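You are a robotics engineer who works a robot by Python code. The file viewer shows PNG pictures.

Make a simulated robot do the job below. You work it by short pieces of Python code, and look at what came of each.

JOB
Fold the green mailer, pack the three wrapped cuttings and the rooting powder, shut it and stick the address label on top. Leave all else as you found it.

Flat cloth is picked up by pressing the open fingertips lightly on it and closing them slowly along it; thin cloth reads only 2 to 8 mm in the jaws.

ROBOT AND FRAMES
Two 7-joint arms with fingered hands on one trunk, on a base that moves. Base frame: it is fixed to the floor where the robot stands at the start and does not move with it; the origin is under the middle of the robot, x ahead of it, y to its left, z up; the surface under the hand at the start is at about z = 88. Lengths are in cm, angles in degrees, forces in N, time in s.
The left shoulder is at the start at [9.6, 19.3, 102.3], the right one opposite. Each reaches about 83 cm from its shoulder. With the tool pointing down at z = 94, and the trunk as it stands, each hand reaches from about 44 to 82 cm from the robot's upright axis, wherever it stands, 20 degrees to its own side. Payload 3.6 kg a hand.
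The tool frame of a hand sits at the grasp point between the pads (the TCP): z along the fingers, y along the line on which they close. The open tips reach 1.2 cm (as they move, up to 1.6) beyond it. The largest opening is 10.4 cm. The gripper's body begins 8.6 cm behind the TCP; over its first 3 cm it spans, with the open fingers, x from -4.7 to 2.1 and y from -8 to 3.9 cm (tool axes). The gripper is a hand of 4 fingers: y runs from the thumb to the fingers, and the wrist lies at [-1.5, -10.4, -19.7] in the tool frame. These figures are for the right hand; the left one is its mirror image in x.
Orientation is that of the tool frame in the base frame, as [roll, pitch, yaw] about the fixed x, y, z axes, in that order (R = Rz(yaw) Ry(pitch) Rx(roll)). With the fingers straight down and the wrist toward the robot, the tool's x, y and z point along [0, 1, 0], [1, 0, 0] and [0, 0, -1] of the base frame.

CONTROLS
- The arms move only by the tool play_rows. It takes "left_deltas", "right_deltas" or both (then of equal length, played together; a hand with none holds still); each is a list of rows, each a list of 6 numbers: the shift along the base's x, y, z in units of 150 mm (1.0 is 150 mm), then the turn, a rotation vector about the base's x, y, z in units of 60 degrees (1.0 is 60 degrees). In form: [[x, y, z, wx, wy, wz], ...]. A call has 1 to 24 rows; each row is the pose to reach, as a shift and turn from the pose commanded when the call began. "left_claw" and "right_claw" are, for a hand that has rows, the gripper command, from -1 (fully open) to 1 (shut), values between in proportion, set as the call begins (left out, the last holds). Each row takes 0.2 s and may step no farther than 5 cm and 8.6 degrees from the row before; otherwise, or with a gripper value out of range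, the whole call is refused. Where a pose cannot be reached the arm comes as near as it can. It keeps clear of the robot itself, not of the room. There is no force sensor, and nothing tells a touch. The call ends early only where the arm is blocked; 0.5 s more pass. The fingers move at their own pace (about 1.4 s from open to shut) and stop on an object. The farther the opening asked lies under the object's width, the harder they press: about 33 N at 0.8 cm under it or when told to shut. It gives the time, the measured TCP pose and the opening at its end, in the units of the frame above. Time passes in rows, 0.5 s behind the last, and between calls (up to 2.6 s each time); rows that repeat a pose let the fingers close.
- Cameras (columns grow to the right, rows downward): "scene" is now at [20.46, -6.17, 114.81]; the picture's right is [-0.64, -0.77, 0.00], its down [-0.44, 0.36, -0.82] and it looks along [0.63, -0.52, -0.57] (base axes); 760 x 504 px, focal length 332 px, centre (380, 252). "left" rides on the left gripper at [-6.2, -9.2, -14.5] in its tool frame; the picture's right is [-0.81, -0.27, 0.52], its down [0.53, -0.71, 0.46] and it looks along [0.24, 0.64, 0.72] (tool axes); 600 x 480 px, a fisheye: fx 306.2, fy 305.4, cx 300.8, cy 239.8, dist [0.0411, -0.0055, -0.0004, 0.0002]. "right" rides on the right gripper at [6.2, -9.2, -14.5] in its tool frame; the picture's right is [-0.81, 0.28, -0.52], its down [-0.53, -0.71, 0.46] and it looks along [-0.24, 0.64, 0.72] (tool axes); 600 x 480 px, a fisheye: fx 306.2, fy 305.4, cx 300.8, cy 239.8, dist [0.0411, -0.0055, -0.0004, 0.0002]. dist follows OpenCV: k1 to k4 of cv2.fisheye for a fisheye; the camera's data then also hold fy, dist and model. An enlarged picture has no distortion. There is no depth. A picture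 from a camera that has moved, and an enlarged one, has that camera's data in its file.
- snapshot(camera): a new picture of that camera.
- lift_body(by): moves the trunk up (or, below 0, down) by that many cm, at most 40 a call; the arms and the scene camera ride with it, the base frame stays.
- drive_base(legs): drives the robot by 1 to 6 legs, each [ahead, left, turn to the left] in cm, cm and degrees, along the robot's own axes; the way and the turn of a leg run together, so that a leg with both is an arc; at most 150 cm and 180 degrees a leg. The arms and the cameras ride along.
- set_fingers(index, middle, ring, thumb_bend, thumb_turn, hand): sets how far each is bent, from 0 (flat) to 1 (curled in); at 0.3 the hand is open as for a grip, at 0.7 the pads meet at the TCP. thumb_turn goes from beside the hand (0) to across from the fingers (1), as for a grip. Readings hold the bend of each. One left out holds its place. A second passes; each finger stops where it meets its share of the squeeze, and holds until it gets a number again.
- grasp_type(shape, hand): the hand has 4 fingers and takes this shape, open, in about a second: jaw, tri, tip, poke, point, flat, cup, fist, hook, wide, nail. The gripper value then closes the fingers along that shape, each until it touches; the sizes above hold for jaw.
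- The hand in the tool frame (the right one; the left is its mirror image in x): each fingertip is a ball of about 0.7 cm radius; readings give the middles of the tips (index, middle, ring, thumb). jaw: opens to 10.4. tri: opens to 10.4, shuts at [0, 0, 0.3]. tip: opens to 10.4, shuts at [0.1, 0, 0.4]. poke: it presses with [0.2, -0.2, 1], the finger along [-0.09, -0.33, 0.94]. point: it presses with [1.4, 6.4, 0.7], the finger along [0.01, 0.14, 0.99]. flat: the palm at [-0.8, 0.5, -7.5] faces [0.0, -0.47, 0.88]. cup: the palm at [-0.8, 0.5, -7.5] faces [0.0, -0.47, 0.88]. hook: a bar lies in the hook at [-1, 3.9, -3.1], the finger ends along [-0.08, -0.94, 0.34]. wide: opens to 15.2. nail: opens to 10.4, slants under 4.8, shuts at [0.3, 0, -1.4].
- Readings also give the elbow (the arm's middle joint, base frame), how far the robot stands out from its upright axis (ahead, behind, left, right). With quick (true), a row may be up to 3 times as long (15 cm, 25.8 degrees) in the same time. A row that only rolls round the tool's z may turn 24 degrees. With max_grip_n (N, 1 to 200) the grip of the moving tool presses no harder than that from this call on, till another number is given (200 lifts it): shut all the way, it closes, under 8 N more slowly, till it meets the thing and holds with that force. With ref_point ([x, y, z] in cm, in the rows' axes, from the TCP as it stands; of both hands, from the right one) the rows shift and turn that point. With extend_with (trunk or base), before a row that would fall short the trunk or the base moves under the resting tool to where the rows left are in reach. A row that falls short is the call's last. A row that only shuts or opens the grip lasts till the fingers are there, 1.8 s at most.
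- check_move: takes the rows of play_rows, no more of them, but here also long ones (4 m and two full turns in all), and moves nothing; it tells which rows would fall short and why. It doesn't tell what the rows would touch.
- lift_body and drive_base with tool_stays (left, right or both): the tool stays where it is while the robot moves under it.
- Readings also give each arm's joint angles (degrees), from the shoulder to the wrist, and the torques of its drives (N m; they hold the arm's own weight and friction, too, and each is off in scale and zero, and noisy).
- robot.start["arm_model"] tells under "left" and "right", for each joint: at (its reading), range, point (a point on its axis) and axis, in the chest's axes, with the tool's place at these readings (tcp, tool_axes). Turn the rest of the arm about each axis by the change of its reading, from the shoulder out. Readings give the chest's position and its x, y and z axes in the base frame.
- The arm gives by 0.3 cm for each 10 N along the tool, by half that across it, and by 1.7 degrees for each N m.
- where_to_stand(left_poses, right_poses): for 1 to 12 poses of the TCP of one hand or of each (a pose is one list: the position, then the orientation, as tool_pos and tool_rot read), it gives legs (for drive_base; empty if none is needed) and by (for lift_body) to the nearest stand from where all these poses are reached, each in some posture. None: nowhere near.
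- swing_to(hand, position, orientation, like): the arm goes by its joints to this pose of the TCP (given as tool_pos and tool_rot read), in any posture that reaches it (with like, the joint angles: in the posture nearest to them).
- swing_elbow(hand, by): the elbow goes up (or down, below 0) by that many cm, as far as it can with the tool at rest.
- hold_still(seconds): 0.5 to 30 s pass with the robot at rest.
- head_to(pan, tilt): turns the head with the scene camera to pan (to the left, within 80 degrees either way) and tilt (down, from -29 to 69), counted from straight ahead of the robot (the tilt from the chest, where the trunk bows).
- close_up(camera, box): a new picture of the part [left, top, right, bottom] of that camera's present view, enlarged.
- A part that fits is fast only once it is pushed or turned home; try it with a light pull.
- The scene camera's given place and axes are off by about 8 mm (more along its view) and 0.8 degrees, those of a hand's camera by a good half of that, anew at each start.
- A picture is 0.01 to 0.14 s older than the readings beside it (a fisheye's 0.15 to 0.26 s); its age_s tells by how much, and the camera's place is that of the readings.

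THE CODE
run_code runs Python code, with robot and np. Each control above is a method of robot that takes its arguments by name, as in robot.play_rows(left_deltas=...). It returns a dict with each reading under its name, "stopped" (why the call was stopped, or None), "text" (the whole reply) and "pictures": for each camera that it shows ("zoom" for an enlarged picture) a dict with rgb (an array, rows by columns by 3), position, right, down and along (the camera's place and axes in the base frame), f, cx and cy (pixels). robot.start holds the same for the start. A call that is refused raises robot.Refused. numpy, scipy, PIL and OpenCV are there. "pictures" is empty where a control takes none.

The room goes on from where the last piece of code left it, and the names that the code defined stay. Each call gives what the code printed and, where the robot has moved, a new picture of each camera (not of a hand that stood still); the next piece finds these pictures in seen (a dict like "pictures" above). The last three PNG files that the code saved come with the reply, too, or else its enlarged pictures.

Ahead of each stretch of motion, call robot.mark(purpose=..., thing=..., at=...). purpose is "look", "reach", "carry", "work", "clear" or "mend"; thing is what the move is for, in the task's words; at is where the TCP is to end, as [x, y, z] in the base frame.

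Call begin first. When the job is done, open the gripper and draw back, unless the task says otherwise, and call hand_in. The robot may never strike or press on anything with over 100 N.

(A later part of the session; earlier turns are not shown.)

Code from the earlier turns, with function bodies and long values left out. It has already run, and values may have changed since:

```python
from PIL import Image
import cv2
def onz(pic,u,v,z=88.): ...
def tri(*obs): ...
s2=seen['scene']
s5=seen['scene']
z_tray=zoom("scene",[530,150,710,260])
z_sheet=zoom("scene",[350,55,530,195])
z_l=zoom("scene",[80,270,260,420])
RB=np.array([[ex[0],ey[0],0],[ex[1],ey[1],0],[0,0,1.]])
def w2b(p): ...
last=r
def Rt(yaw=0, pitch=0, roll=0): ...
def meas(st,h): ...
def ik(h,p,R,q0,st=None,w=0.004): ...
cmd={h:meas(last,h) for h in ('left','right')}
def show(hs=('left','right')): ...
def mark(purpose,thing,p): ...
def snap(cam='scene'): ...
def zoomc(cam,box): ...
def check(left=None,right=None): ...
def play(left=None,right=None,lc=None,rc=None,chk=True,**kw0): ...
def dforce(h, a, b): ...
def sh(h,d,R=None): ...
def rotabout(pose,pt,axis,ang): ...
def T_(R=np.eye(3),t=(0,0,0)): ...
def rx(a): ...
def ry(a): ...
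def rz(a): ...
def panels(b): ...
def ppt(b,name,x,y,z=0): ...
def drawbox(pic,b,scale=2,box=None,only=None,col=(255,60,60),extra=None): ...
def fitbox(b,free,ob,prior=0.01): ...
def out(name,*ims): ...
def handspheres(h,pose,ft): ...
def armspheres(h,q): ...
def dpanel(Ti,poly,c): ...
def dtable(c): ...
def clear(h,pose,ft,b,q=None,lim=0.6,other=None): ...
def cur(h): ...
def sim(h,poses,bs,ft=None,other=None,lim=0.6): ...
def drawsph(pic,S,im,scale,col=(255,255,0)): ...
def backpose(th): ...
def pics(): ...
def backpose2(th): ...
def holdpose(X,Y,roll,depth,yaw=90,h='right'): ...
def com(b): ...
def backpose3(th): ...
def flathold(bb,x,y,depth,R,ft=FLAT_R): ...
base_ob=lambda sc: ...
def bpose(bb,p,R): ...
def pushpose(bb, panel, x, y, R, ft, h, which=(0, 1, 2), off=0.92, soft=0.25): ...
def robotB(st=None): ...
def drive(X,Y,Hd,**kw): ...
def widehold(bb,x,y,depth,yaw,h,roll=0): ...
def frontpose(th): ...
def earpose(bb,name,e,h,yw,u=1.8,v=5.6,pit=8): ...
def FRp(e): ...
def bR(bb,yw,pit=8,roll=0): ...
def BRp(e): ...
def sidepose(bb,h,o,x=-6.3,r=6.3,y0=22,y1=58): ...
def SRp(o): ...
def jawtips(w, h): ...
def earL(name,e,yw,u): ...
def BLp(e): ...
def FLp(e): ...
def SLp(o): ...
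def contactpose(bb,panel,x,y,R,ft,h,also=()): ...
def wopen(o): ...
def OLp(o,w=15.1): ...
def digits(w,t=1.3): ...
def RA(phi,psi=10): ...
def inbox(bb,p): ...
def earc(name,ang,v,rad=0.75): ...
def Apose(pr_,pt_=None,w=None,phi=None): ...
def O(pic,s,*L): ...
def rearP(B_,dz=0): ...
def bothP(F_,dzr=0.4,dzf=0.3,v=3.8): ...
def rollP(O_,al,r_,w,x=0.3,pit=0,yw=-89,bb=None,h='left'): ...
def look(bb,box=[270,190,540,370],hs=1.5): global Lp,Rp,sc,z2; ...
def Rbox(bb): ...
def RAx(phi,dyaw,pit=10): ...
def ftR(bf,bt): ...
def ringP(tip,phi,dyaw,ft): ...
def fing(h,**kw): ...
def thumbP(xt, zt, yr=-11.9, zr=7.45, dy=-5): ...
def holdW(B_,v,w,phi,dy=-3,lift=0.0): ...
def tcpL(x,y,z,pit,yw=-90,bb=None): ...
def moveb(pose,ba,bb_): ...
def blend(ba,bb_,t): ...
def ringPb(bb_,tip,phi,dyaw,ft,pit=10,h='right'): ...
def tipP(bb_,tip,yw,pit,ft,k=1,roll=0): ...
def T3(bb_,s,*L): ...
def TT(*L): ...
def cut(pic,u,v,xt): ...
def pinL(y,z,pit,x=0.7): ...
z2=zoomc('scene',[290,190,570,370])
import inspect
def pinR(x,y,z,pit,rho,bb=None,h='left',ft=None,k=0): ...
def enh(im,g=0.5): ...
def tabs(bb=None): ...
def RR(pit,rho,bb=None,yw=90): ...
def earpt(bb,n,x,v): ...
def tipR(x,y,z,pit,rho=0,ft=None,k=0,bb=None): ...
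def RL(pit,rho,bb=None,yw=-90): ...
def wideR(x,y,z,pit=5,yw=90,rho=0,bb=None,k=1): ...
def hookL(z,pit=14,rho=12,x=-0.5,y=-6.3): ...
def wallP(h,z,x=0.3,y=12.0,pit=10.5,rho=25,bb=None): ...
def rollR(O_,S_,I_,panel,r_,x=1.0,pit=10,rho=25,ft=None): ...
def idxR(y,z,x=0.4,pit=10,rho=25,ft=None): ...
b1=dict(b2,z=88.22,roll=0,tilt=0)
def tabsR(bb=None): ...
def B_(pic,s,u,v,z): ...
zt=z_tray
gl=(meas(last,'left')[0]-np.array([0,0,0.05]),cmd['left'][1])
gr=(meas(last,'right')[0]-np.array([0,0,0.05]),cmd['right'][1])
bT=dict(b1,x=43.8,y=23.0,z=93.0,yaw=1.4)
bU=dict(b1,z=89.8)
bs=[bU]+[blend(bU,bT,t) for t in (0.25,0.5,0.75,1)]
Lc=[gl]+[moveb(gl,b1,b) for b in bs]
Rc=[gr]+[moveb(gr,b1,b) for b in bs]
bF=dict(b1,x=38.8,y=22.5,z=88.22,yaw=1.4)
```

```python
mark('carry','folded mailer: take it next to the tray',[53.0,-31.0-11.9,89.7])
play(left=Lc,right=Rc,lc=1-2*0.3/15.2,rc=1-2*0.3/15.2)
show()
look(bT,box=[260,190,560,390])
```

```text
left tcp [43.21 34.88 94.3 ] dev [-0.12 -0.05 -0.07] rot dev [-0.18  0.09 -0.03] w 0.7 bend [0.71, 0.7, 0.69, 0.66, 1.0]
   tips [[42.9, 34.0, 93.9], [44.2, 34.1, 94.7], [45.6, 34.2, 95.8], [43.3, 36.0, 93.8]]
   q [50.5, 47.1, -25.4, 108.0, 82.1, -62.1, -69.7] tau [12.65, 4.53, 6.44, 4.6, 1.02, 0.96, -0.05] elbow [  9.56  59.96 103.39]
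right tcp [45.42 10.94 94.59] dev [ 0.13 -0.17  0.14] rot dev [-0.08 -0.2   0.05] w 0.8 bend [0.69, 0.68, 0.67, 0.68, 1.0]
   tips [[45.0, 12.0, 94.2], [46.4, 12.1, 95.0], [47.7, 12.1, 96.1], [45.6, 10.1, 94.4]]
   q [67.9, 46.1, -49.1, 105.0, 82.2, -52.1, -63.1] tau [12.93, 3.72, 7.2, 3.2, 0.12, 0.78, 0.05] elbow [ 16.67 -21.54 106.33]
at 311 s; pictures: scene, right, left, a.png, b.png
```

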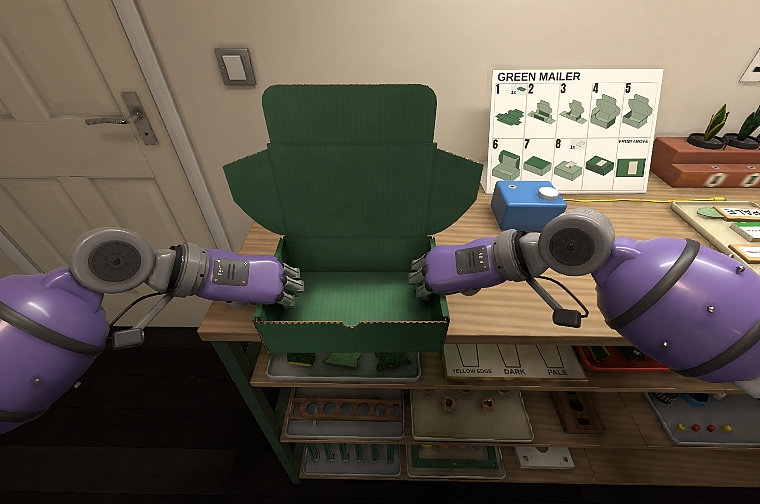

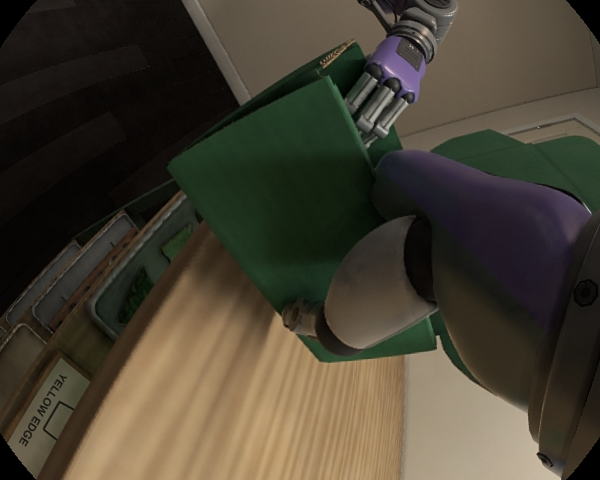

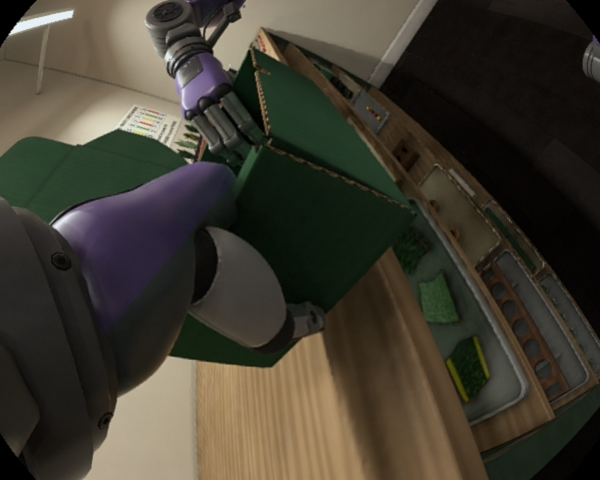

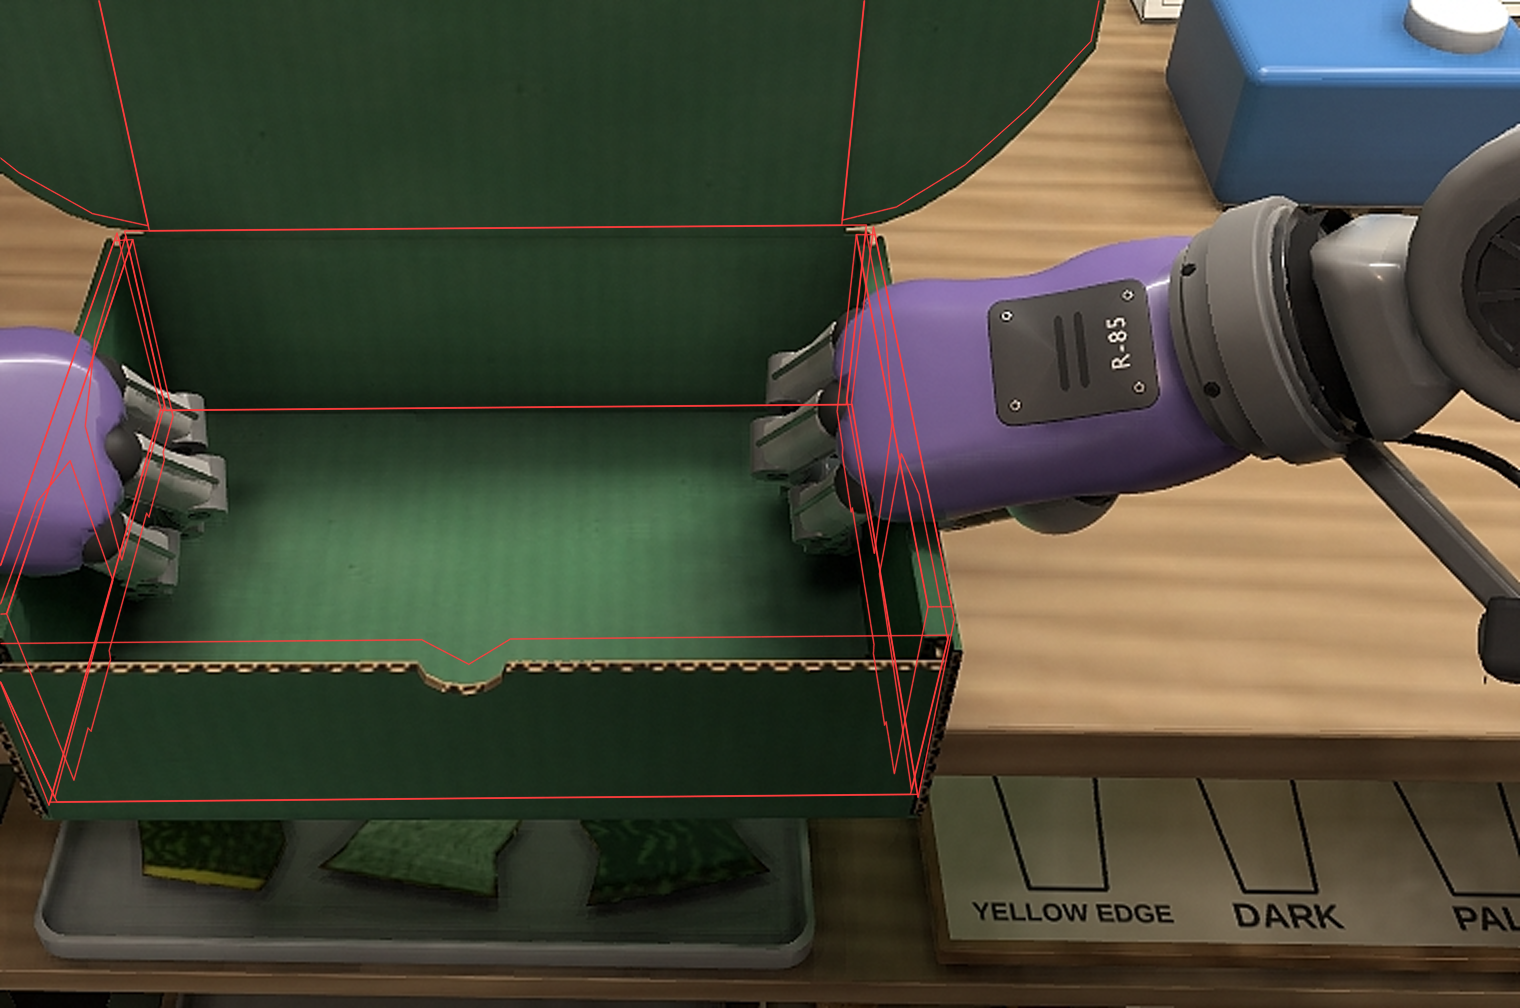

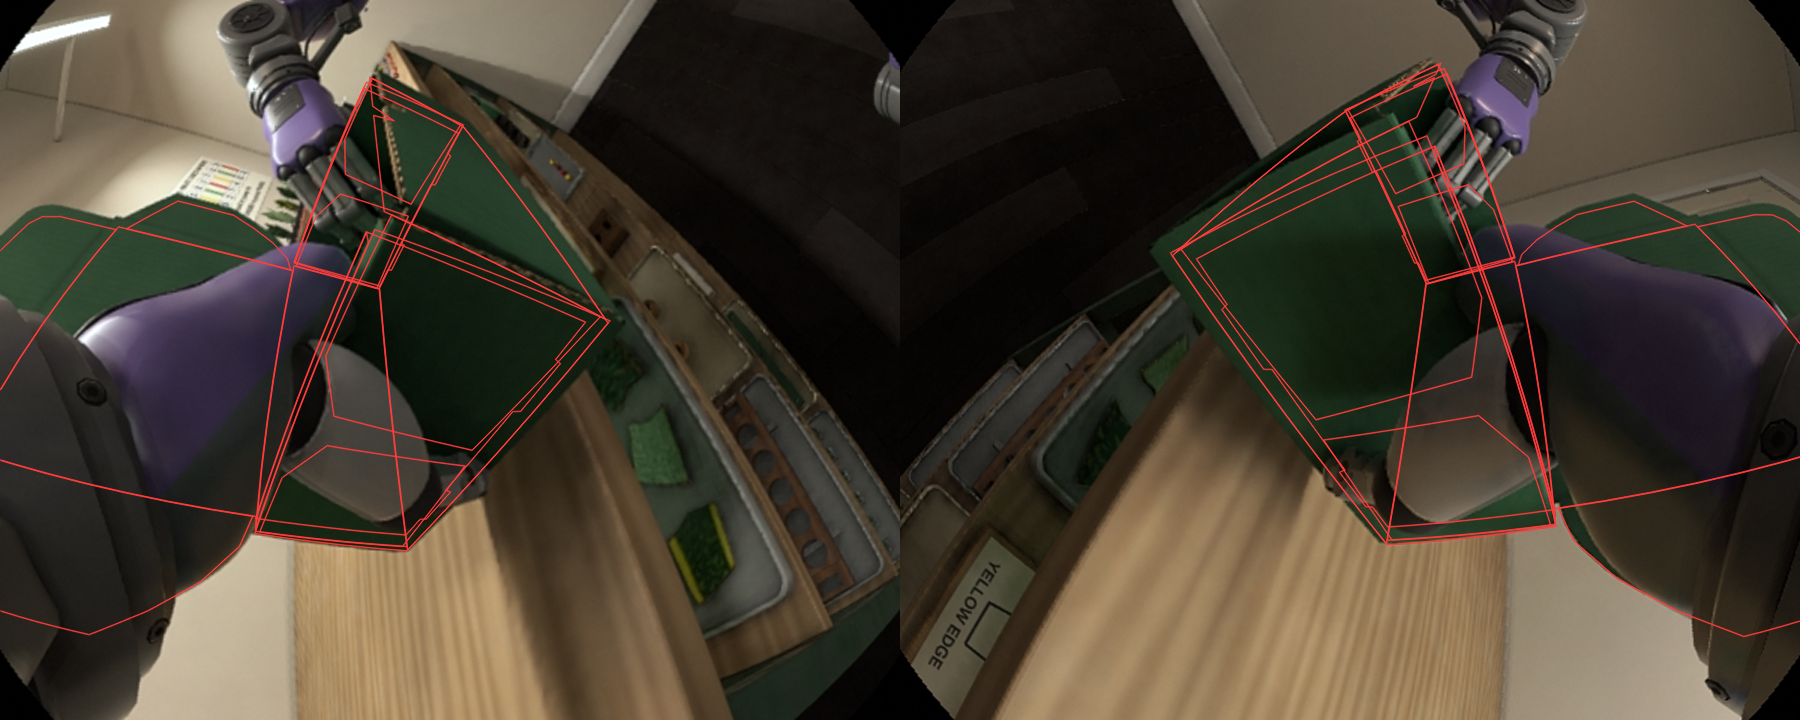

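```python
r0=robotB()
r=drive(7,-35,0)
print(r['stopped'], last['stands out'])
r1=robotB()
Q=rz(r1[2]-r0[2]); c=Q@np.array([bT['x']-r0[0],bT['y']-r0[1],0])+np.array([r1[0],r1[1],0])
bD=dict(bT,x=c[0]-0.4,y=c[1],yaw=bT['yaw']+r1[2]-r0[2]-0.3); print({k:round(bD[k],2) for k in ('x','y','z','yaw')})
show()
look(bD,box=[260,190,560,390])
```

```text
robot [  6.7  -34.94   0.1 ]
None [56.1, 26.0, 49.1, 48.1]
{'x': np.float64(57.64), 'y': np.float64(-31.13), 'z': 93.0, 'yaw': np.float64(-0.2)}
left tcp [ 57.99 -19.24  94.22] dev [0. 0. 0.] rot dev [0. 0. 0.] w 0.76 bend [0.71, 0.7, 0.69, 0.66, 1.0]
   tips [[57.6, -19.9, 93.8], [59.0, -20.0, 94.6], [60.3, -20.0, 95.7], [58.1, -18.1, 93.9]]
   q [50.5, 47.1, -25.4, 108.0, 82.0, -62.1, -69.7] tau [12.32, 5.16, 6.46, 4.08, 0.87, 0.7, 0.01] elbow [ 25.04   6.82 103.09]
right tcp [ 59.58 -43.22  94.42] dev [0. 0. 0.] rot dev [0. 0. 0.] w 0.88 bend [0.69, 0.68, 0.67, 0.67, 1.0]
   tips [[59.2, -42.2, 94.0], [60.6, -42.2, 94.8], [61.9, -42.1, 95.9], [59.7, -44.0, 94.2]]
   q [67.8, 46.1, -49.1, 105.0, 82.2, -52.1, -63.1] tau [13.4, 3.78, 7.54, 2.66, 0.12, 0.77, -0.01] elbow [ 29.98 -74.48 106.39]
at 317 s; pictures: scene, right, left, a.png, b.png
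```

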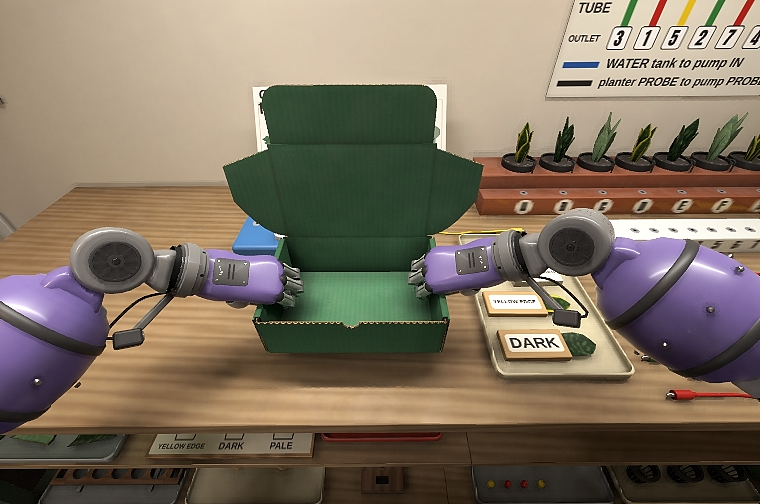

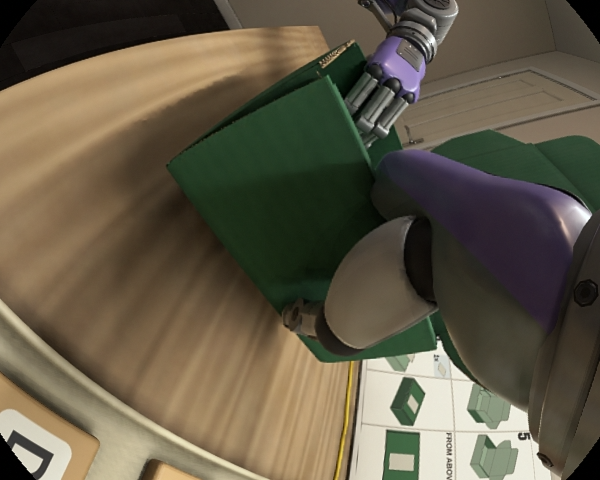

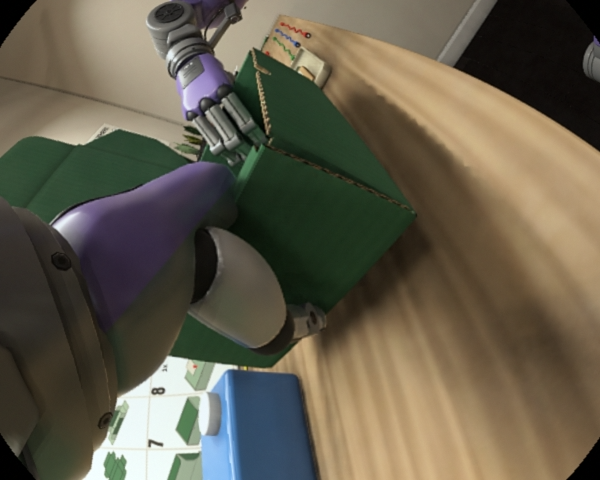

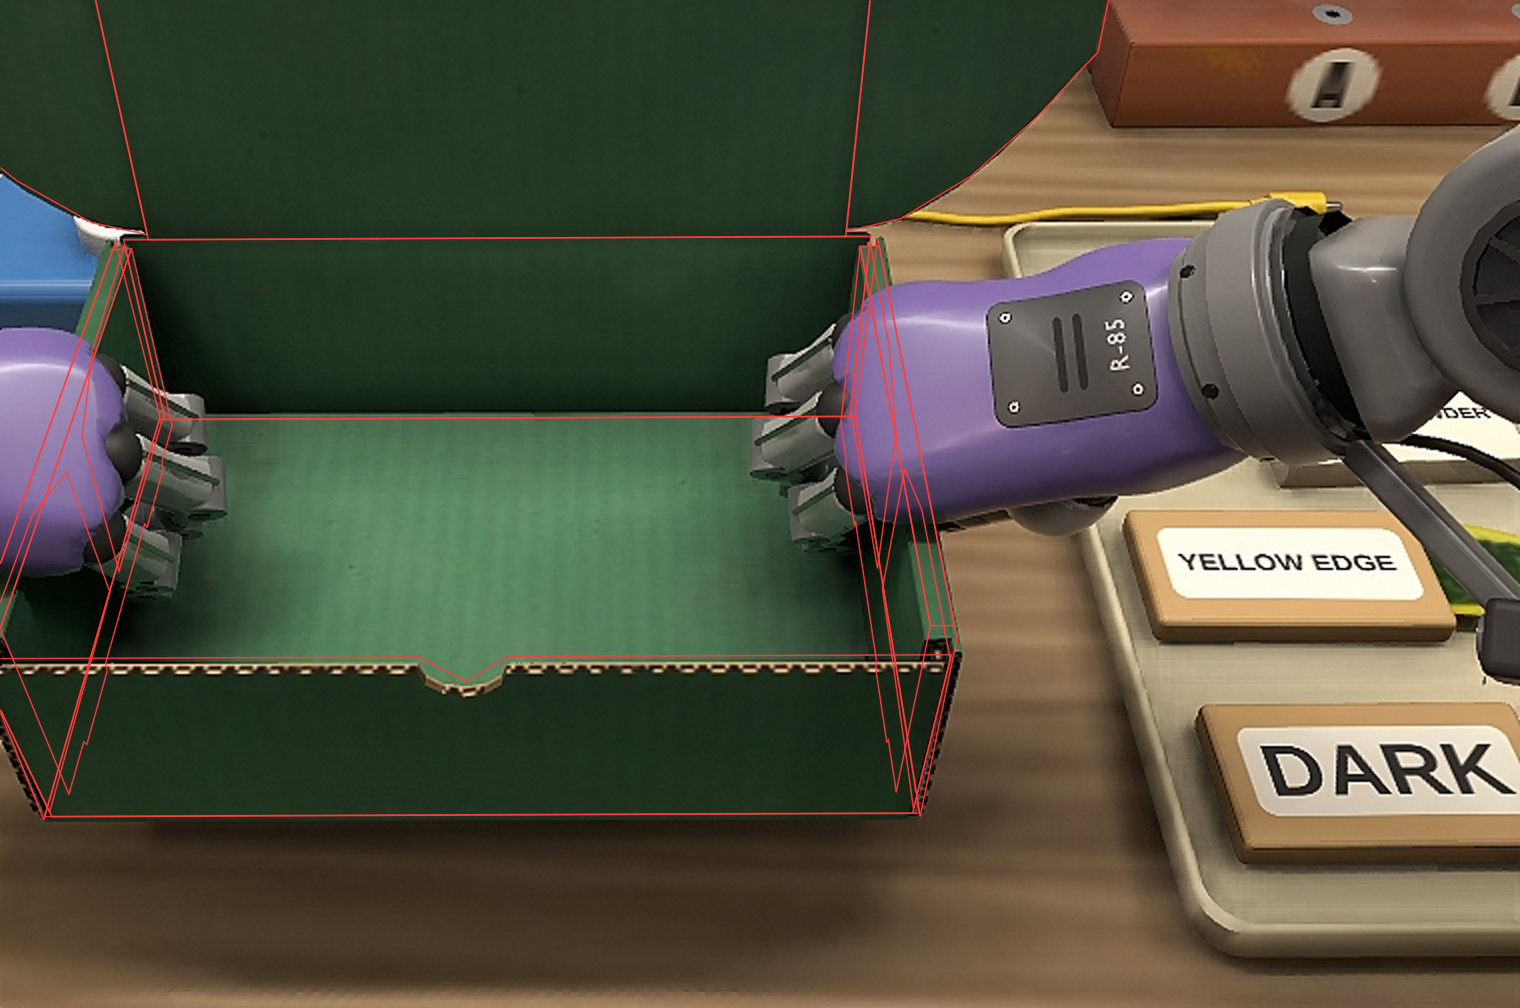

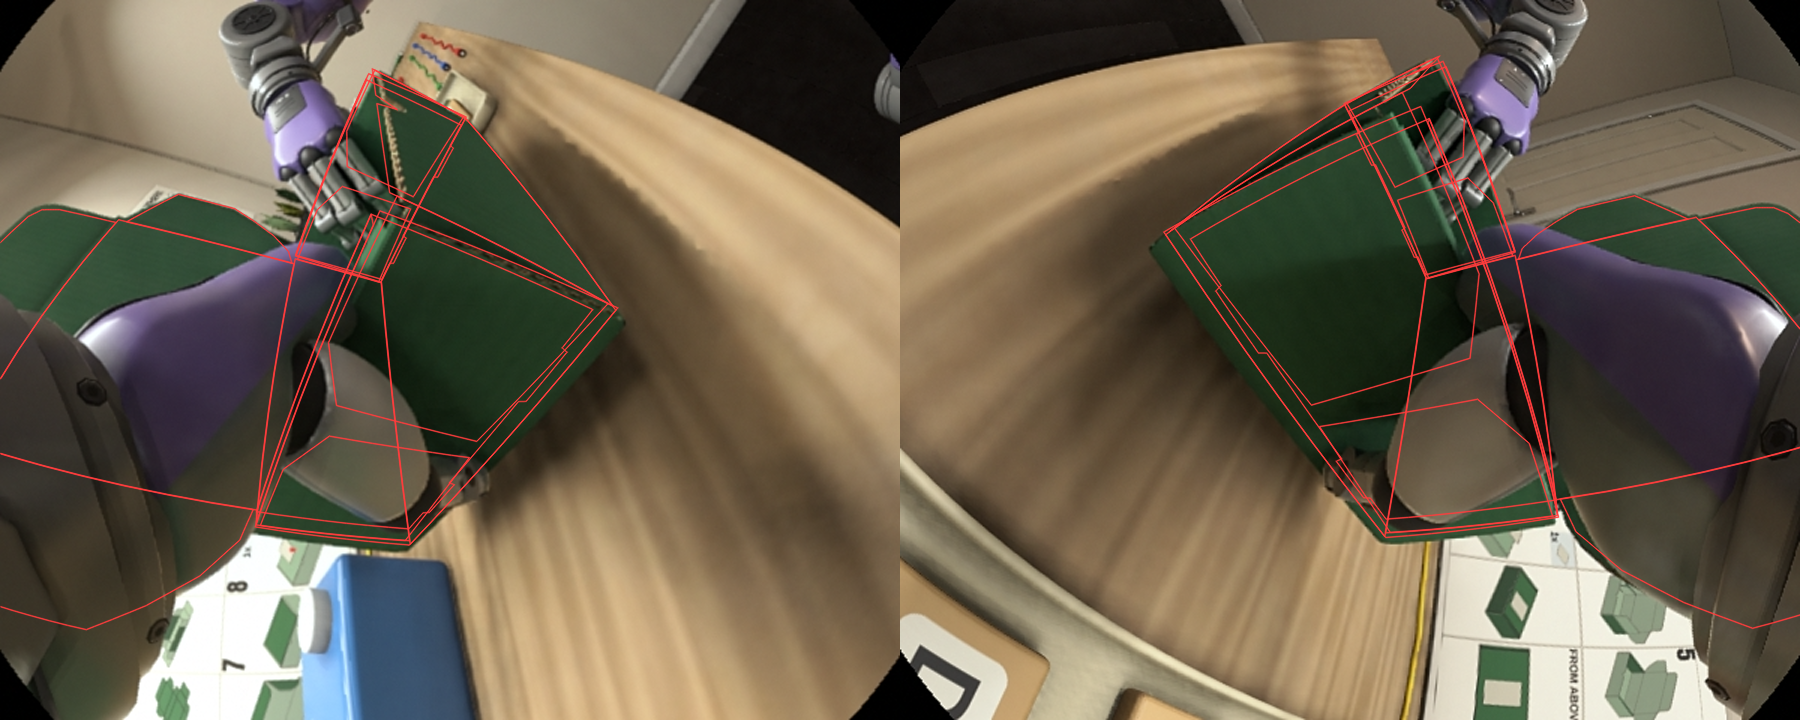

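```python
sc=snap()
print('tray',B_(z2,2,1232,955,88),B_(z2,2,1005,240,89.6),'bench edge',B_(sc,1,300,427,88),B_(sc,1,600,425,88))
d=np.array([52.7-bD['x'],-29.6-bD['y'],0])
PL=(np.r_[(cmd['left'][0]+d)[:2],89.25],cmd['left'][1]); PR=(np.r_[(cmd['right'][0]+d)[:2],89.35],cmd['right'][1])
def down(P,c): return [(c[0]+(P[0]-c[0])*np.array([a,a,b]),P[1]) for a,b in ((0.4,0.15),(0.8,0.42),(1,0.72),(1,0.9),(1,1))]
mark('carry','folded mailer: set it down next to the tray',PR[0])
play(left=down(PL,cmd['left']),right=down(PR,cmd['right']))
show()
b1=dict(bD,x=52.7,y=-29.6,z=88.22)
look(b1,box=[240,200,540,400])
```

```text
tray [ 48.1 -52.8  88. ] [ 79.6 -51.7  89.6] bench edge [ 41.7 -24.1  88. ] [ 41.6 -63.6  88. ]
left tcp [ 53.15 -17.64  89.51] dev [0.09 0.08 0.26] rot dev [-0.12  0.49  0.25] w 0.76 bend [0.71, 0.7, 0.69, 0.66, 1.0]
   tips [[52.8, -18.3, 89.1], [54.1, -18.4, 89.8], [55.5, -18.4, 91.0], [53.3, -16.5, 89.0]]
   q [36.2, 52.5, -21.9, 113.7, 83.0, -54.5, -73.8] tau [6.16, 6.9, 2.67, 3.4, 0.5, -0.3, -0.17] elbow [ 19.48   8.64 102.72]
right tcp [ 54.54 -41.62  89.88] dev [-0.1   0.06  0.53] rot dev [ 0.09  0.7  -0.25] w 0.81 bend [0.7, 0.68, 0.67, 0.68, 1.0]
   tips [[54.2, -40.6, 89.5], [55.6, -40.6, 90.3], [56.9, -40.5, 91.3], [54.8, -42.5, 89.7]]
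   q [59.4, 48.2, -51.4, 112.5, 73.7, -46.0, -57.8] tau [7.38, 3.52, 2.79, 1.98, -0.04, -0.51, -0.25] elbow [ 27.35 -75.68 105.17]
at 318 s; pictures: scene, right, left, a.png, b.png
```

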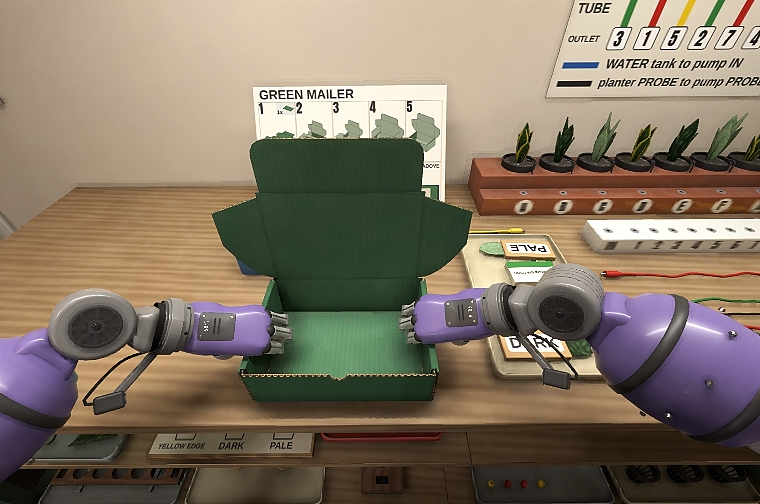

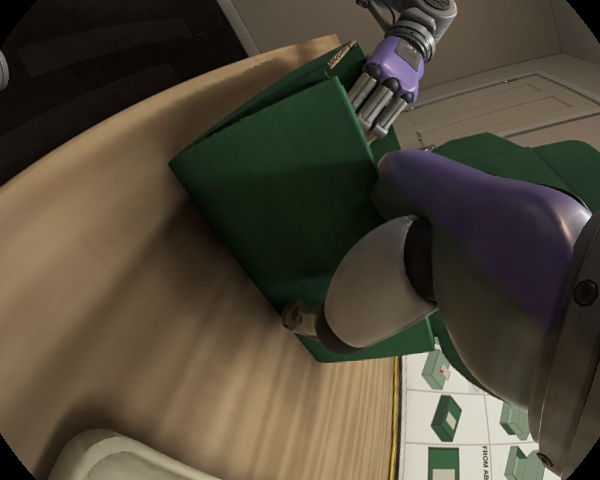

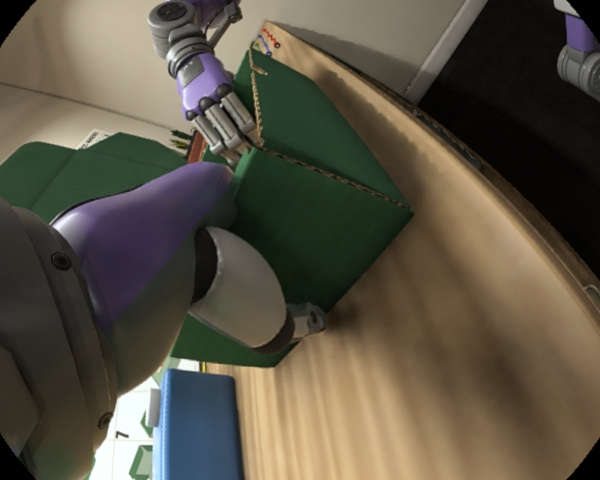

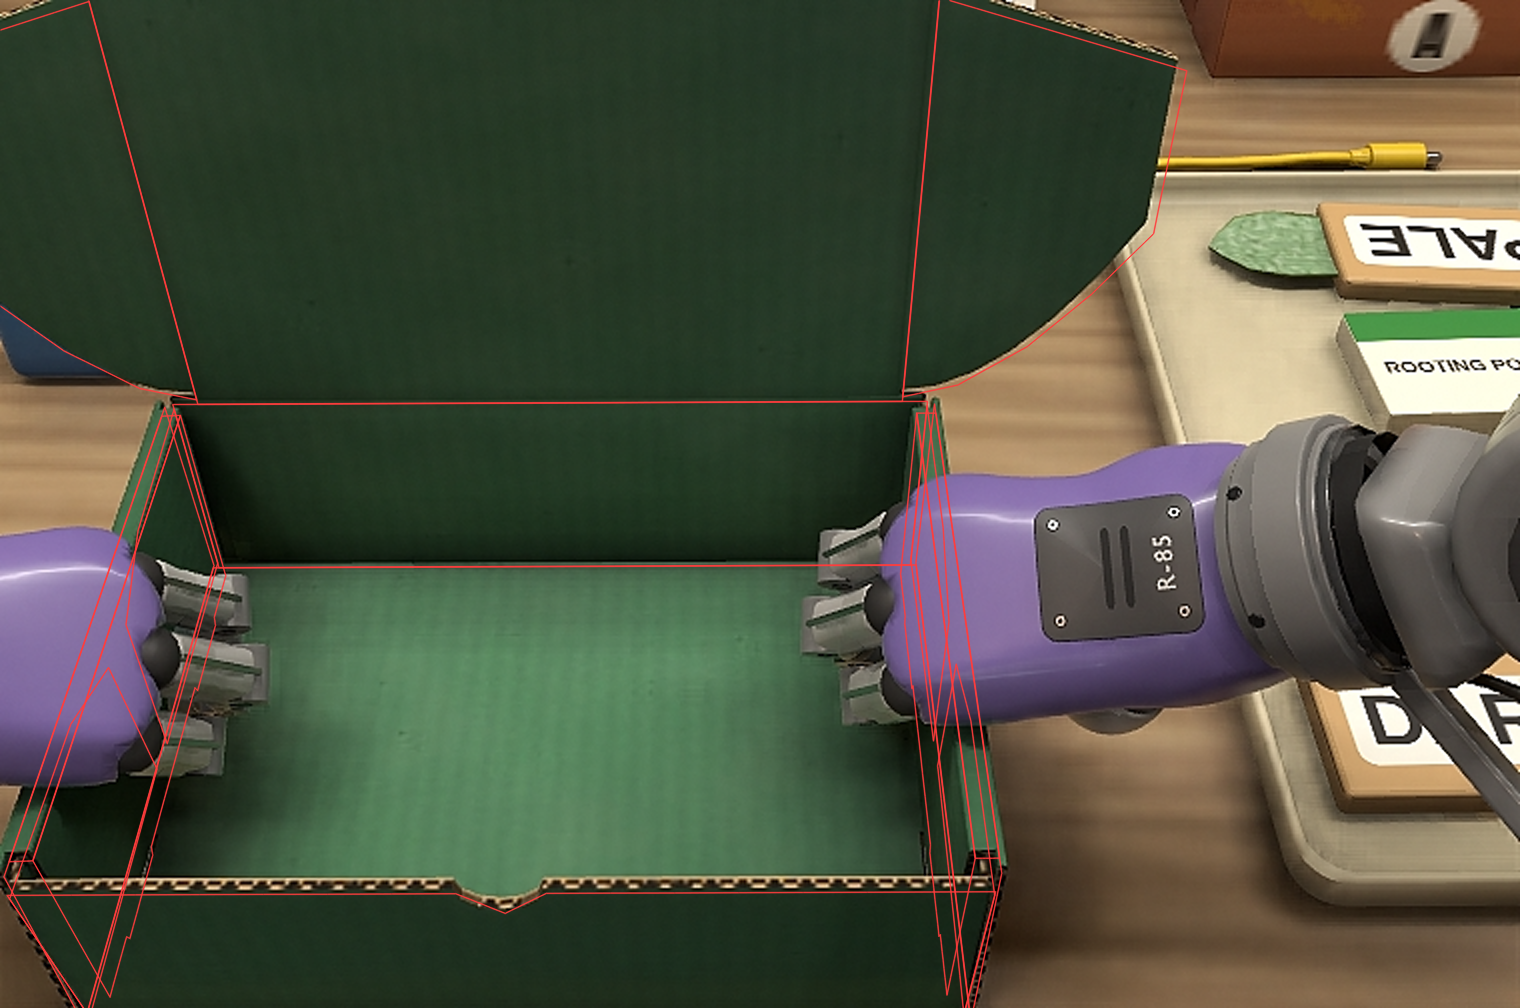

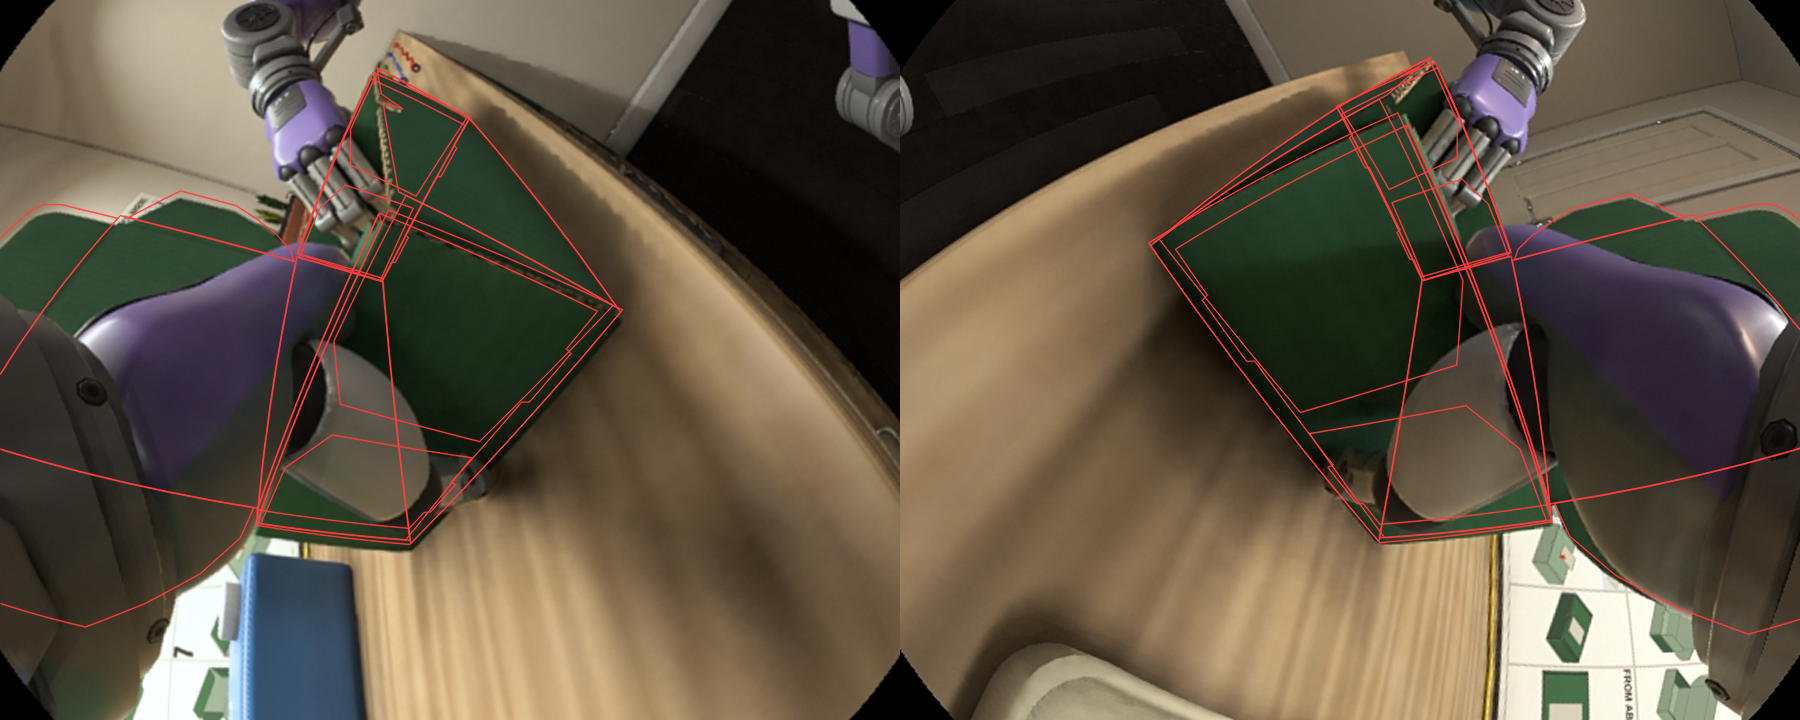

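```python
print(b1)
show()
```

```text
{'x': 52.7, 'y': -29.6, 'z': 88.22, 'yaw': np.float64(-0.19999999999999724), 'tilt': 0, 'roll': 0, 'F': 86, 'B': 88, 'lid': 0, 'tuck': 0, 'FL': 91, 'FR': 90, 'BL': 91, 'BR': 90, 'DL': 0, 'DR': 0, 'OL': 90, 'OR': 90, 'SL': 86, 'SR': 90, 'IL': 94, 'IR': 90}
left tcp [ 53.15 -17.64  89.51] dev [0.09 0.08 0.26] rot dev [-0.12  0.49  0.25] w 0.76 bend [0.71, 0.7, 0.69, 0.66, 1.0]
   tips [[52.8, -18.3, 89.1], [54.1, -18.4, 89.8], [55.5, -18.4, 91.0], [53.3, -16.5, 89.0]]
   q [36.2, 52.5, -21.9, 113.7, 83.0, -54.5, -73.8] tau [6.16, 6.9, 2.67, 3.4, 0.5, -0.3, -0.17] elbow [ 19.48   8.64 102.72]
right tcp [ 54.54 -41.62  89.88] dev [-0.1   0.06  0.53] rot dev [ 0.09  0.7  -0.25] w 0.81 bend [0.7, 0.68, 0.67, 0.68, 1.0]
   tips [[54.2, -40.6, 89.5], [55.6, -40.6, 90.3], [56.9, -40.5, 91.3], [54.8, -42.5, 89.7]]
   q [59.4, 48.2, -51.4, 112.5, 73.7, -46.0, -57.8] tau [7.38, 3.52, 2.79, 1.98, -0.04, -0.51, -0.25] elbow [ 27.35 -75.68 105.17]
at 318 s; pictures: none, as the robot has not moved
```

```python
sc,Lp,Rp=pics()
out('a.png',np.array(Image.fromarray(sc['rgb']).resize((1520,1008),Image.LANCZOS)))
out('b.png',np.array(Image.fromarray(Lp['rgb']).resize((900,720),Image.LANCZOS)),np.array(Image.fromarray(Rp['rgb']).resize((900,720),Image.LANCZOS)))
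```

```text
at 318 s; pictures: a.png, b.png
```

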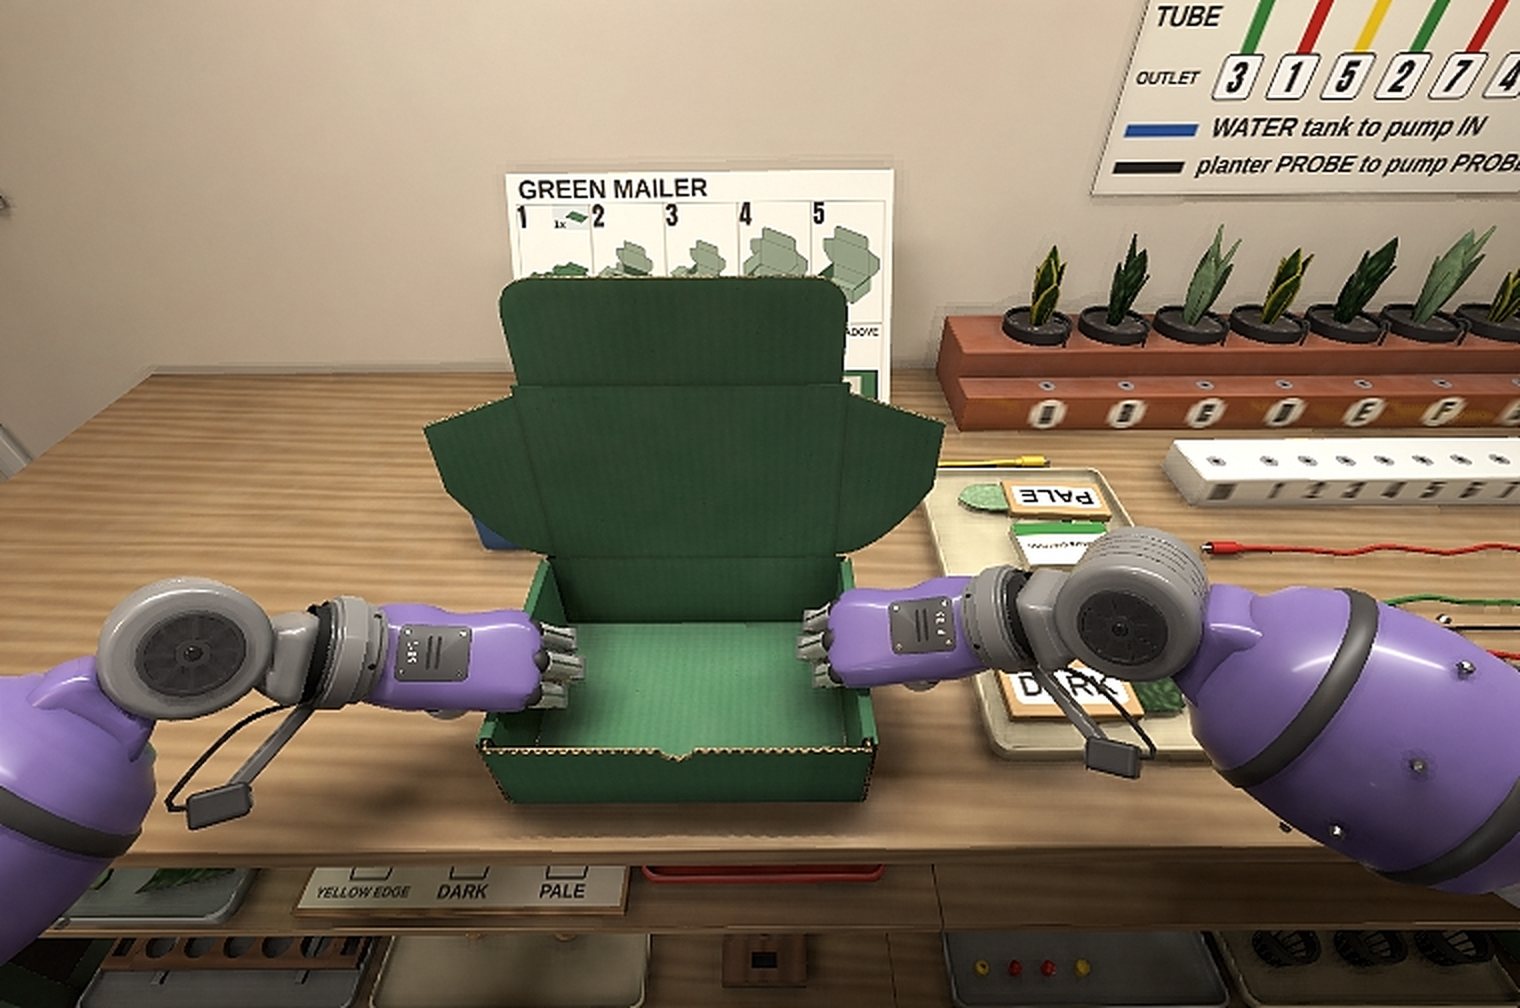

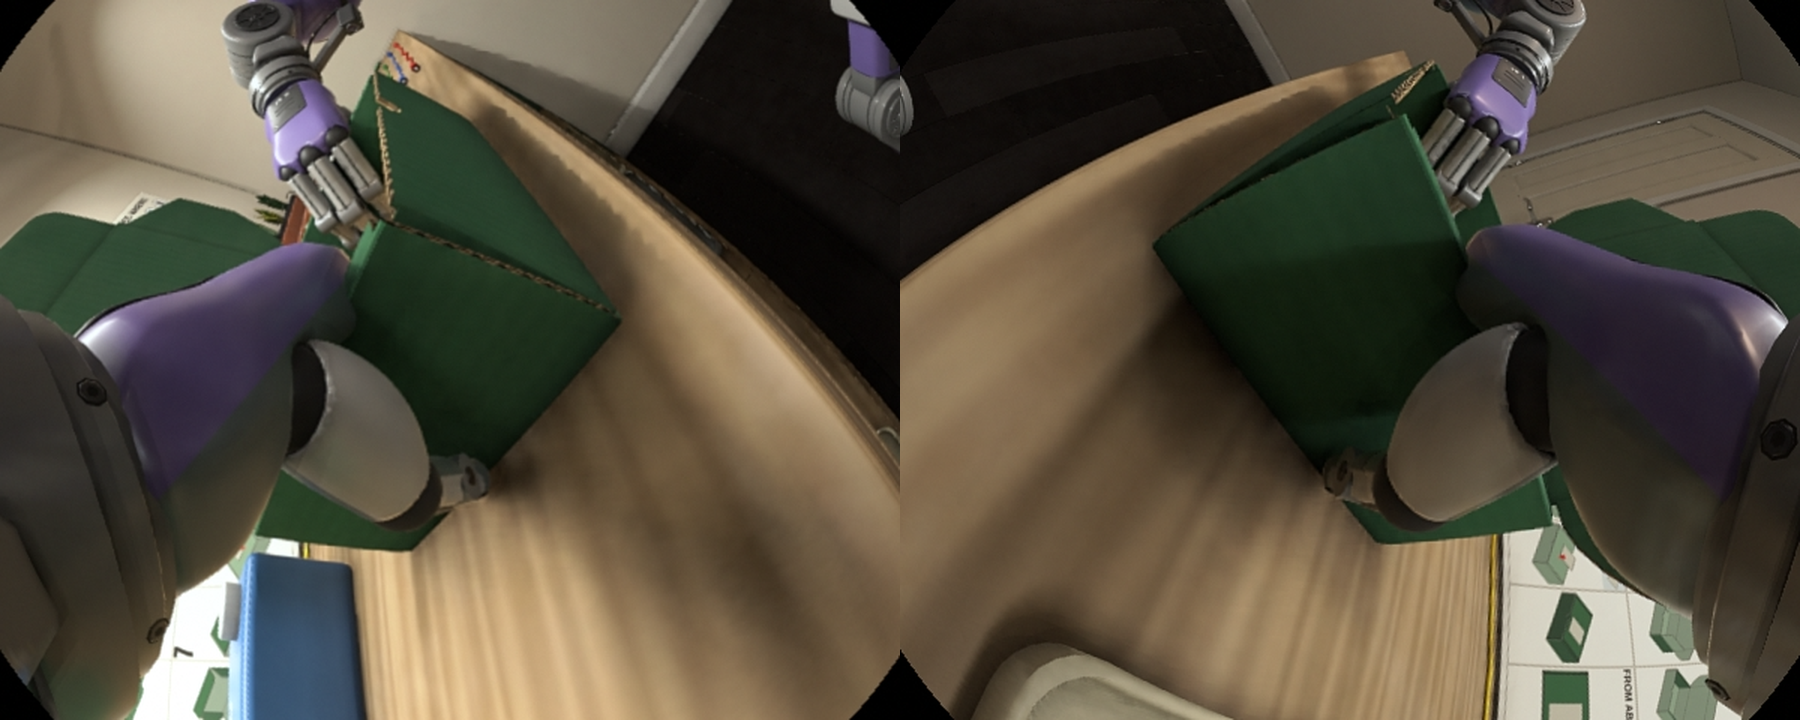

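```python
z3=zoomc('scene',[450,220,630,390])
print(z3['rgb'].shape)
out('a.png',cv2.resize(z3['rgb'],None,fx=2,fy=2,interpolation=cv2.INTER_CUBIC))
z2=zoomc('scene',[200,125,490,410]); out('b.png',drawbox(z2,b1,2))
```

```text
(504, 760, 3)
at 318 s; pictures: a.png, b.png
```

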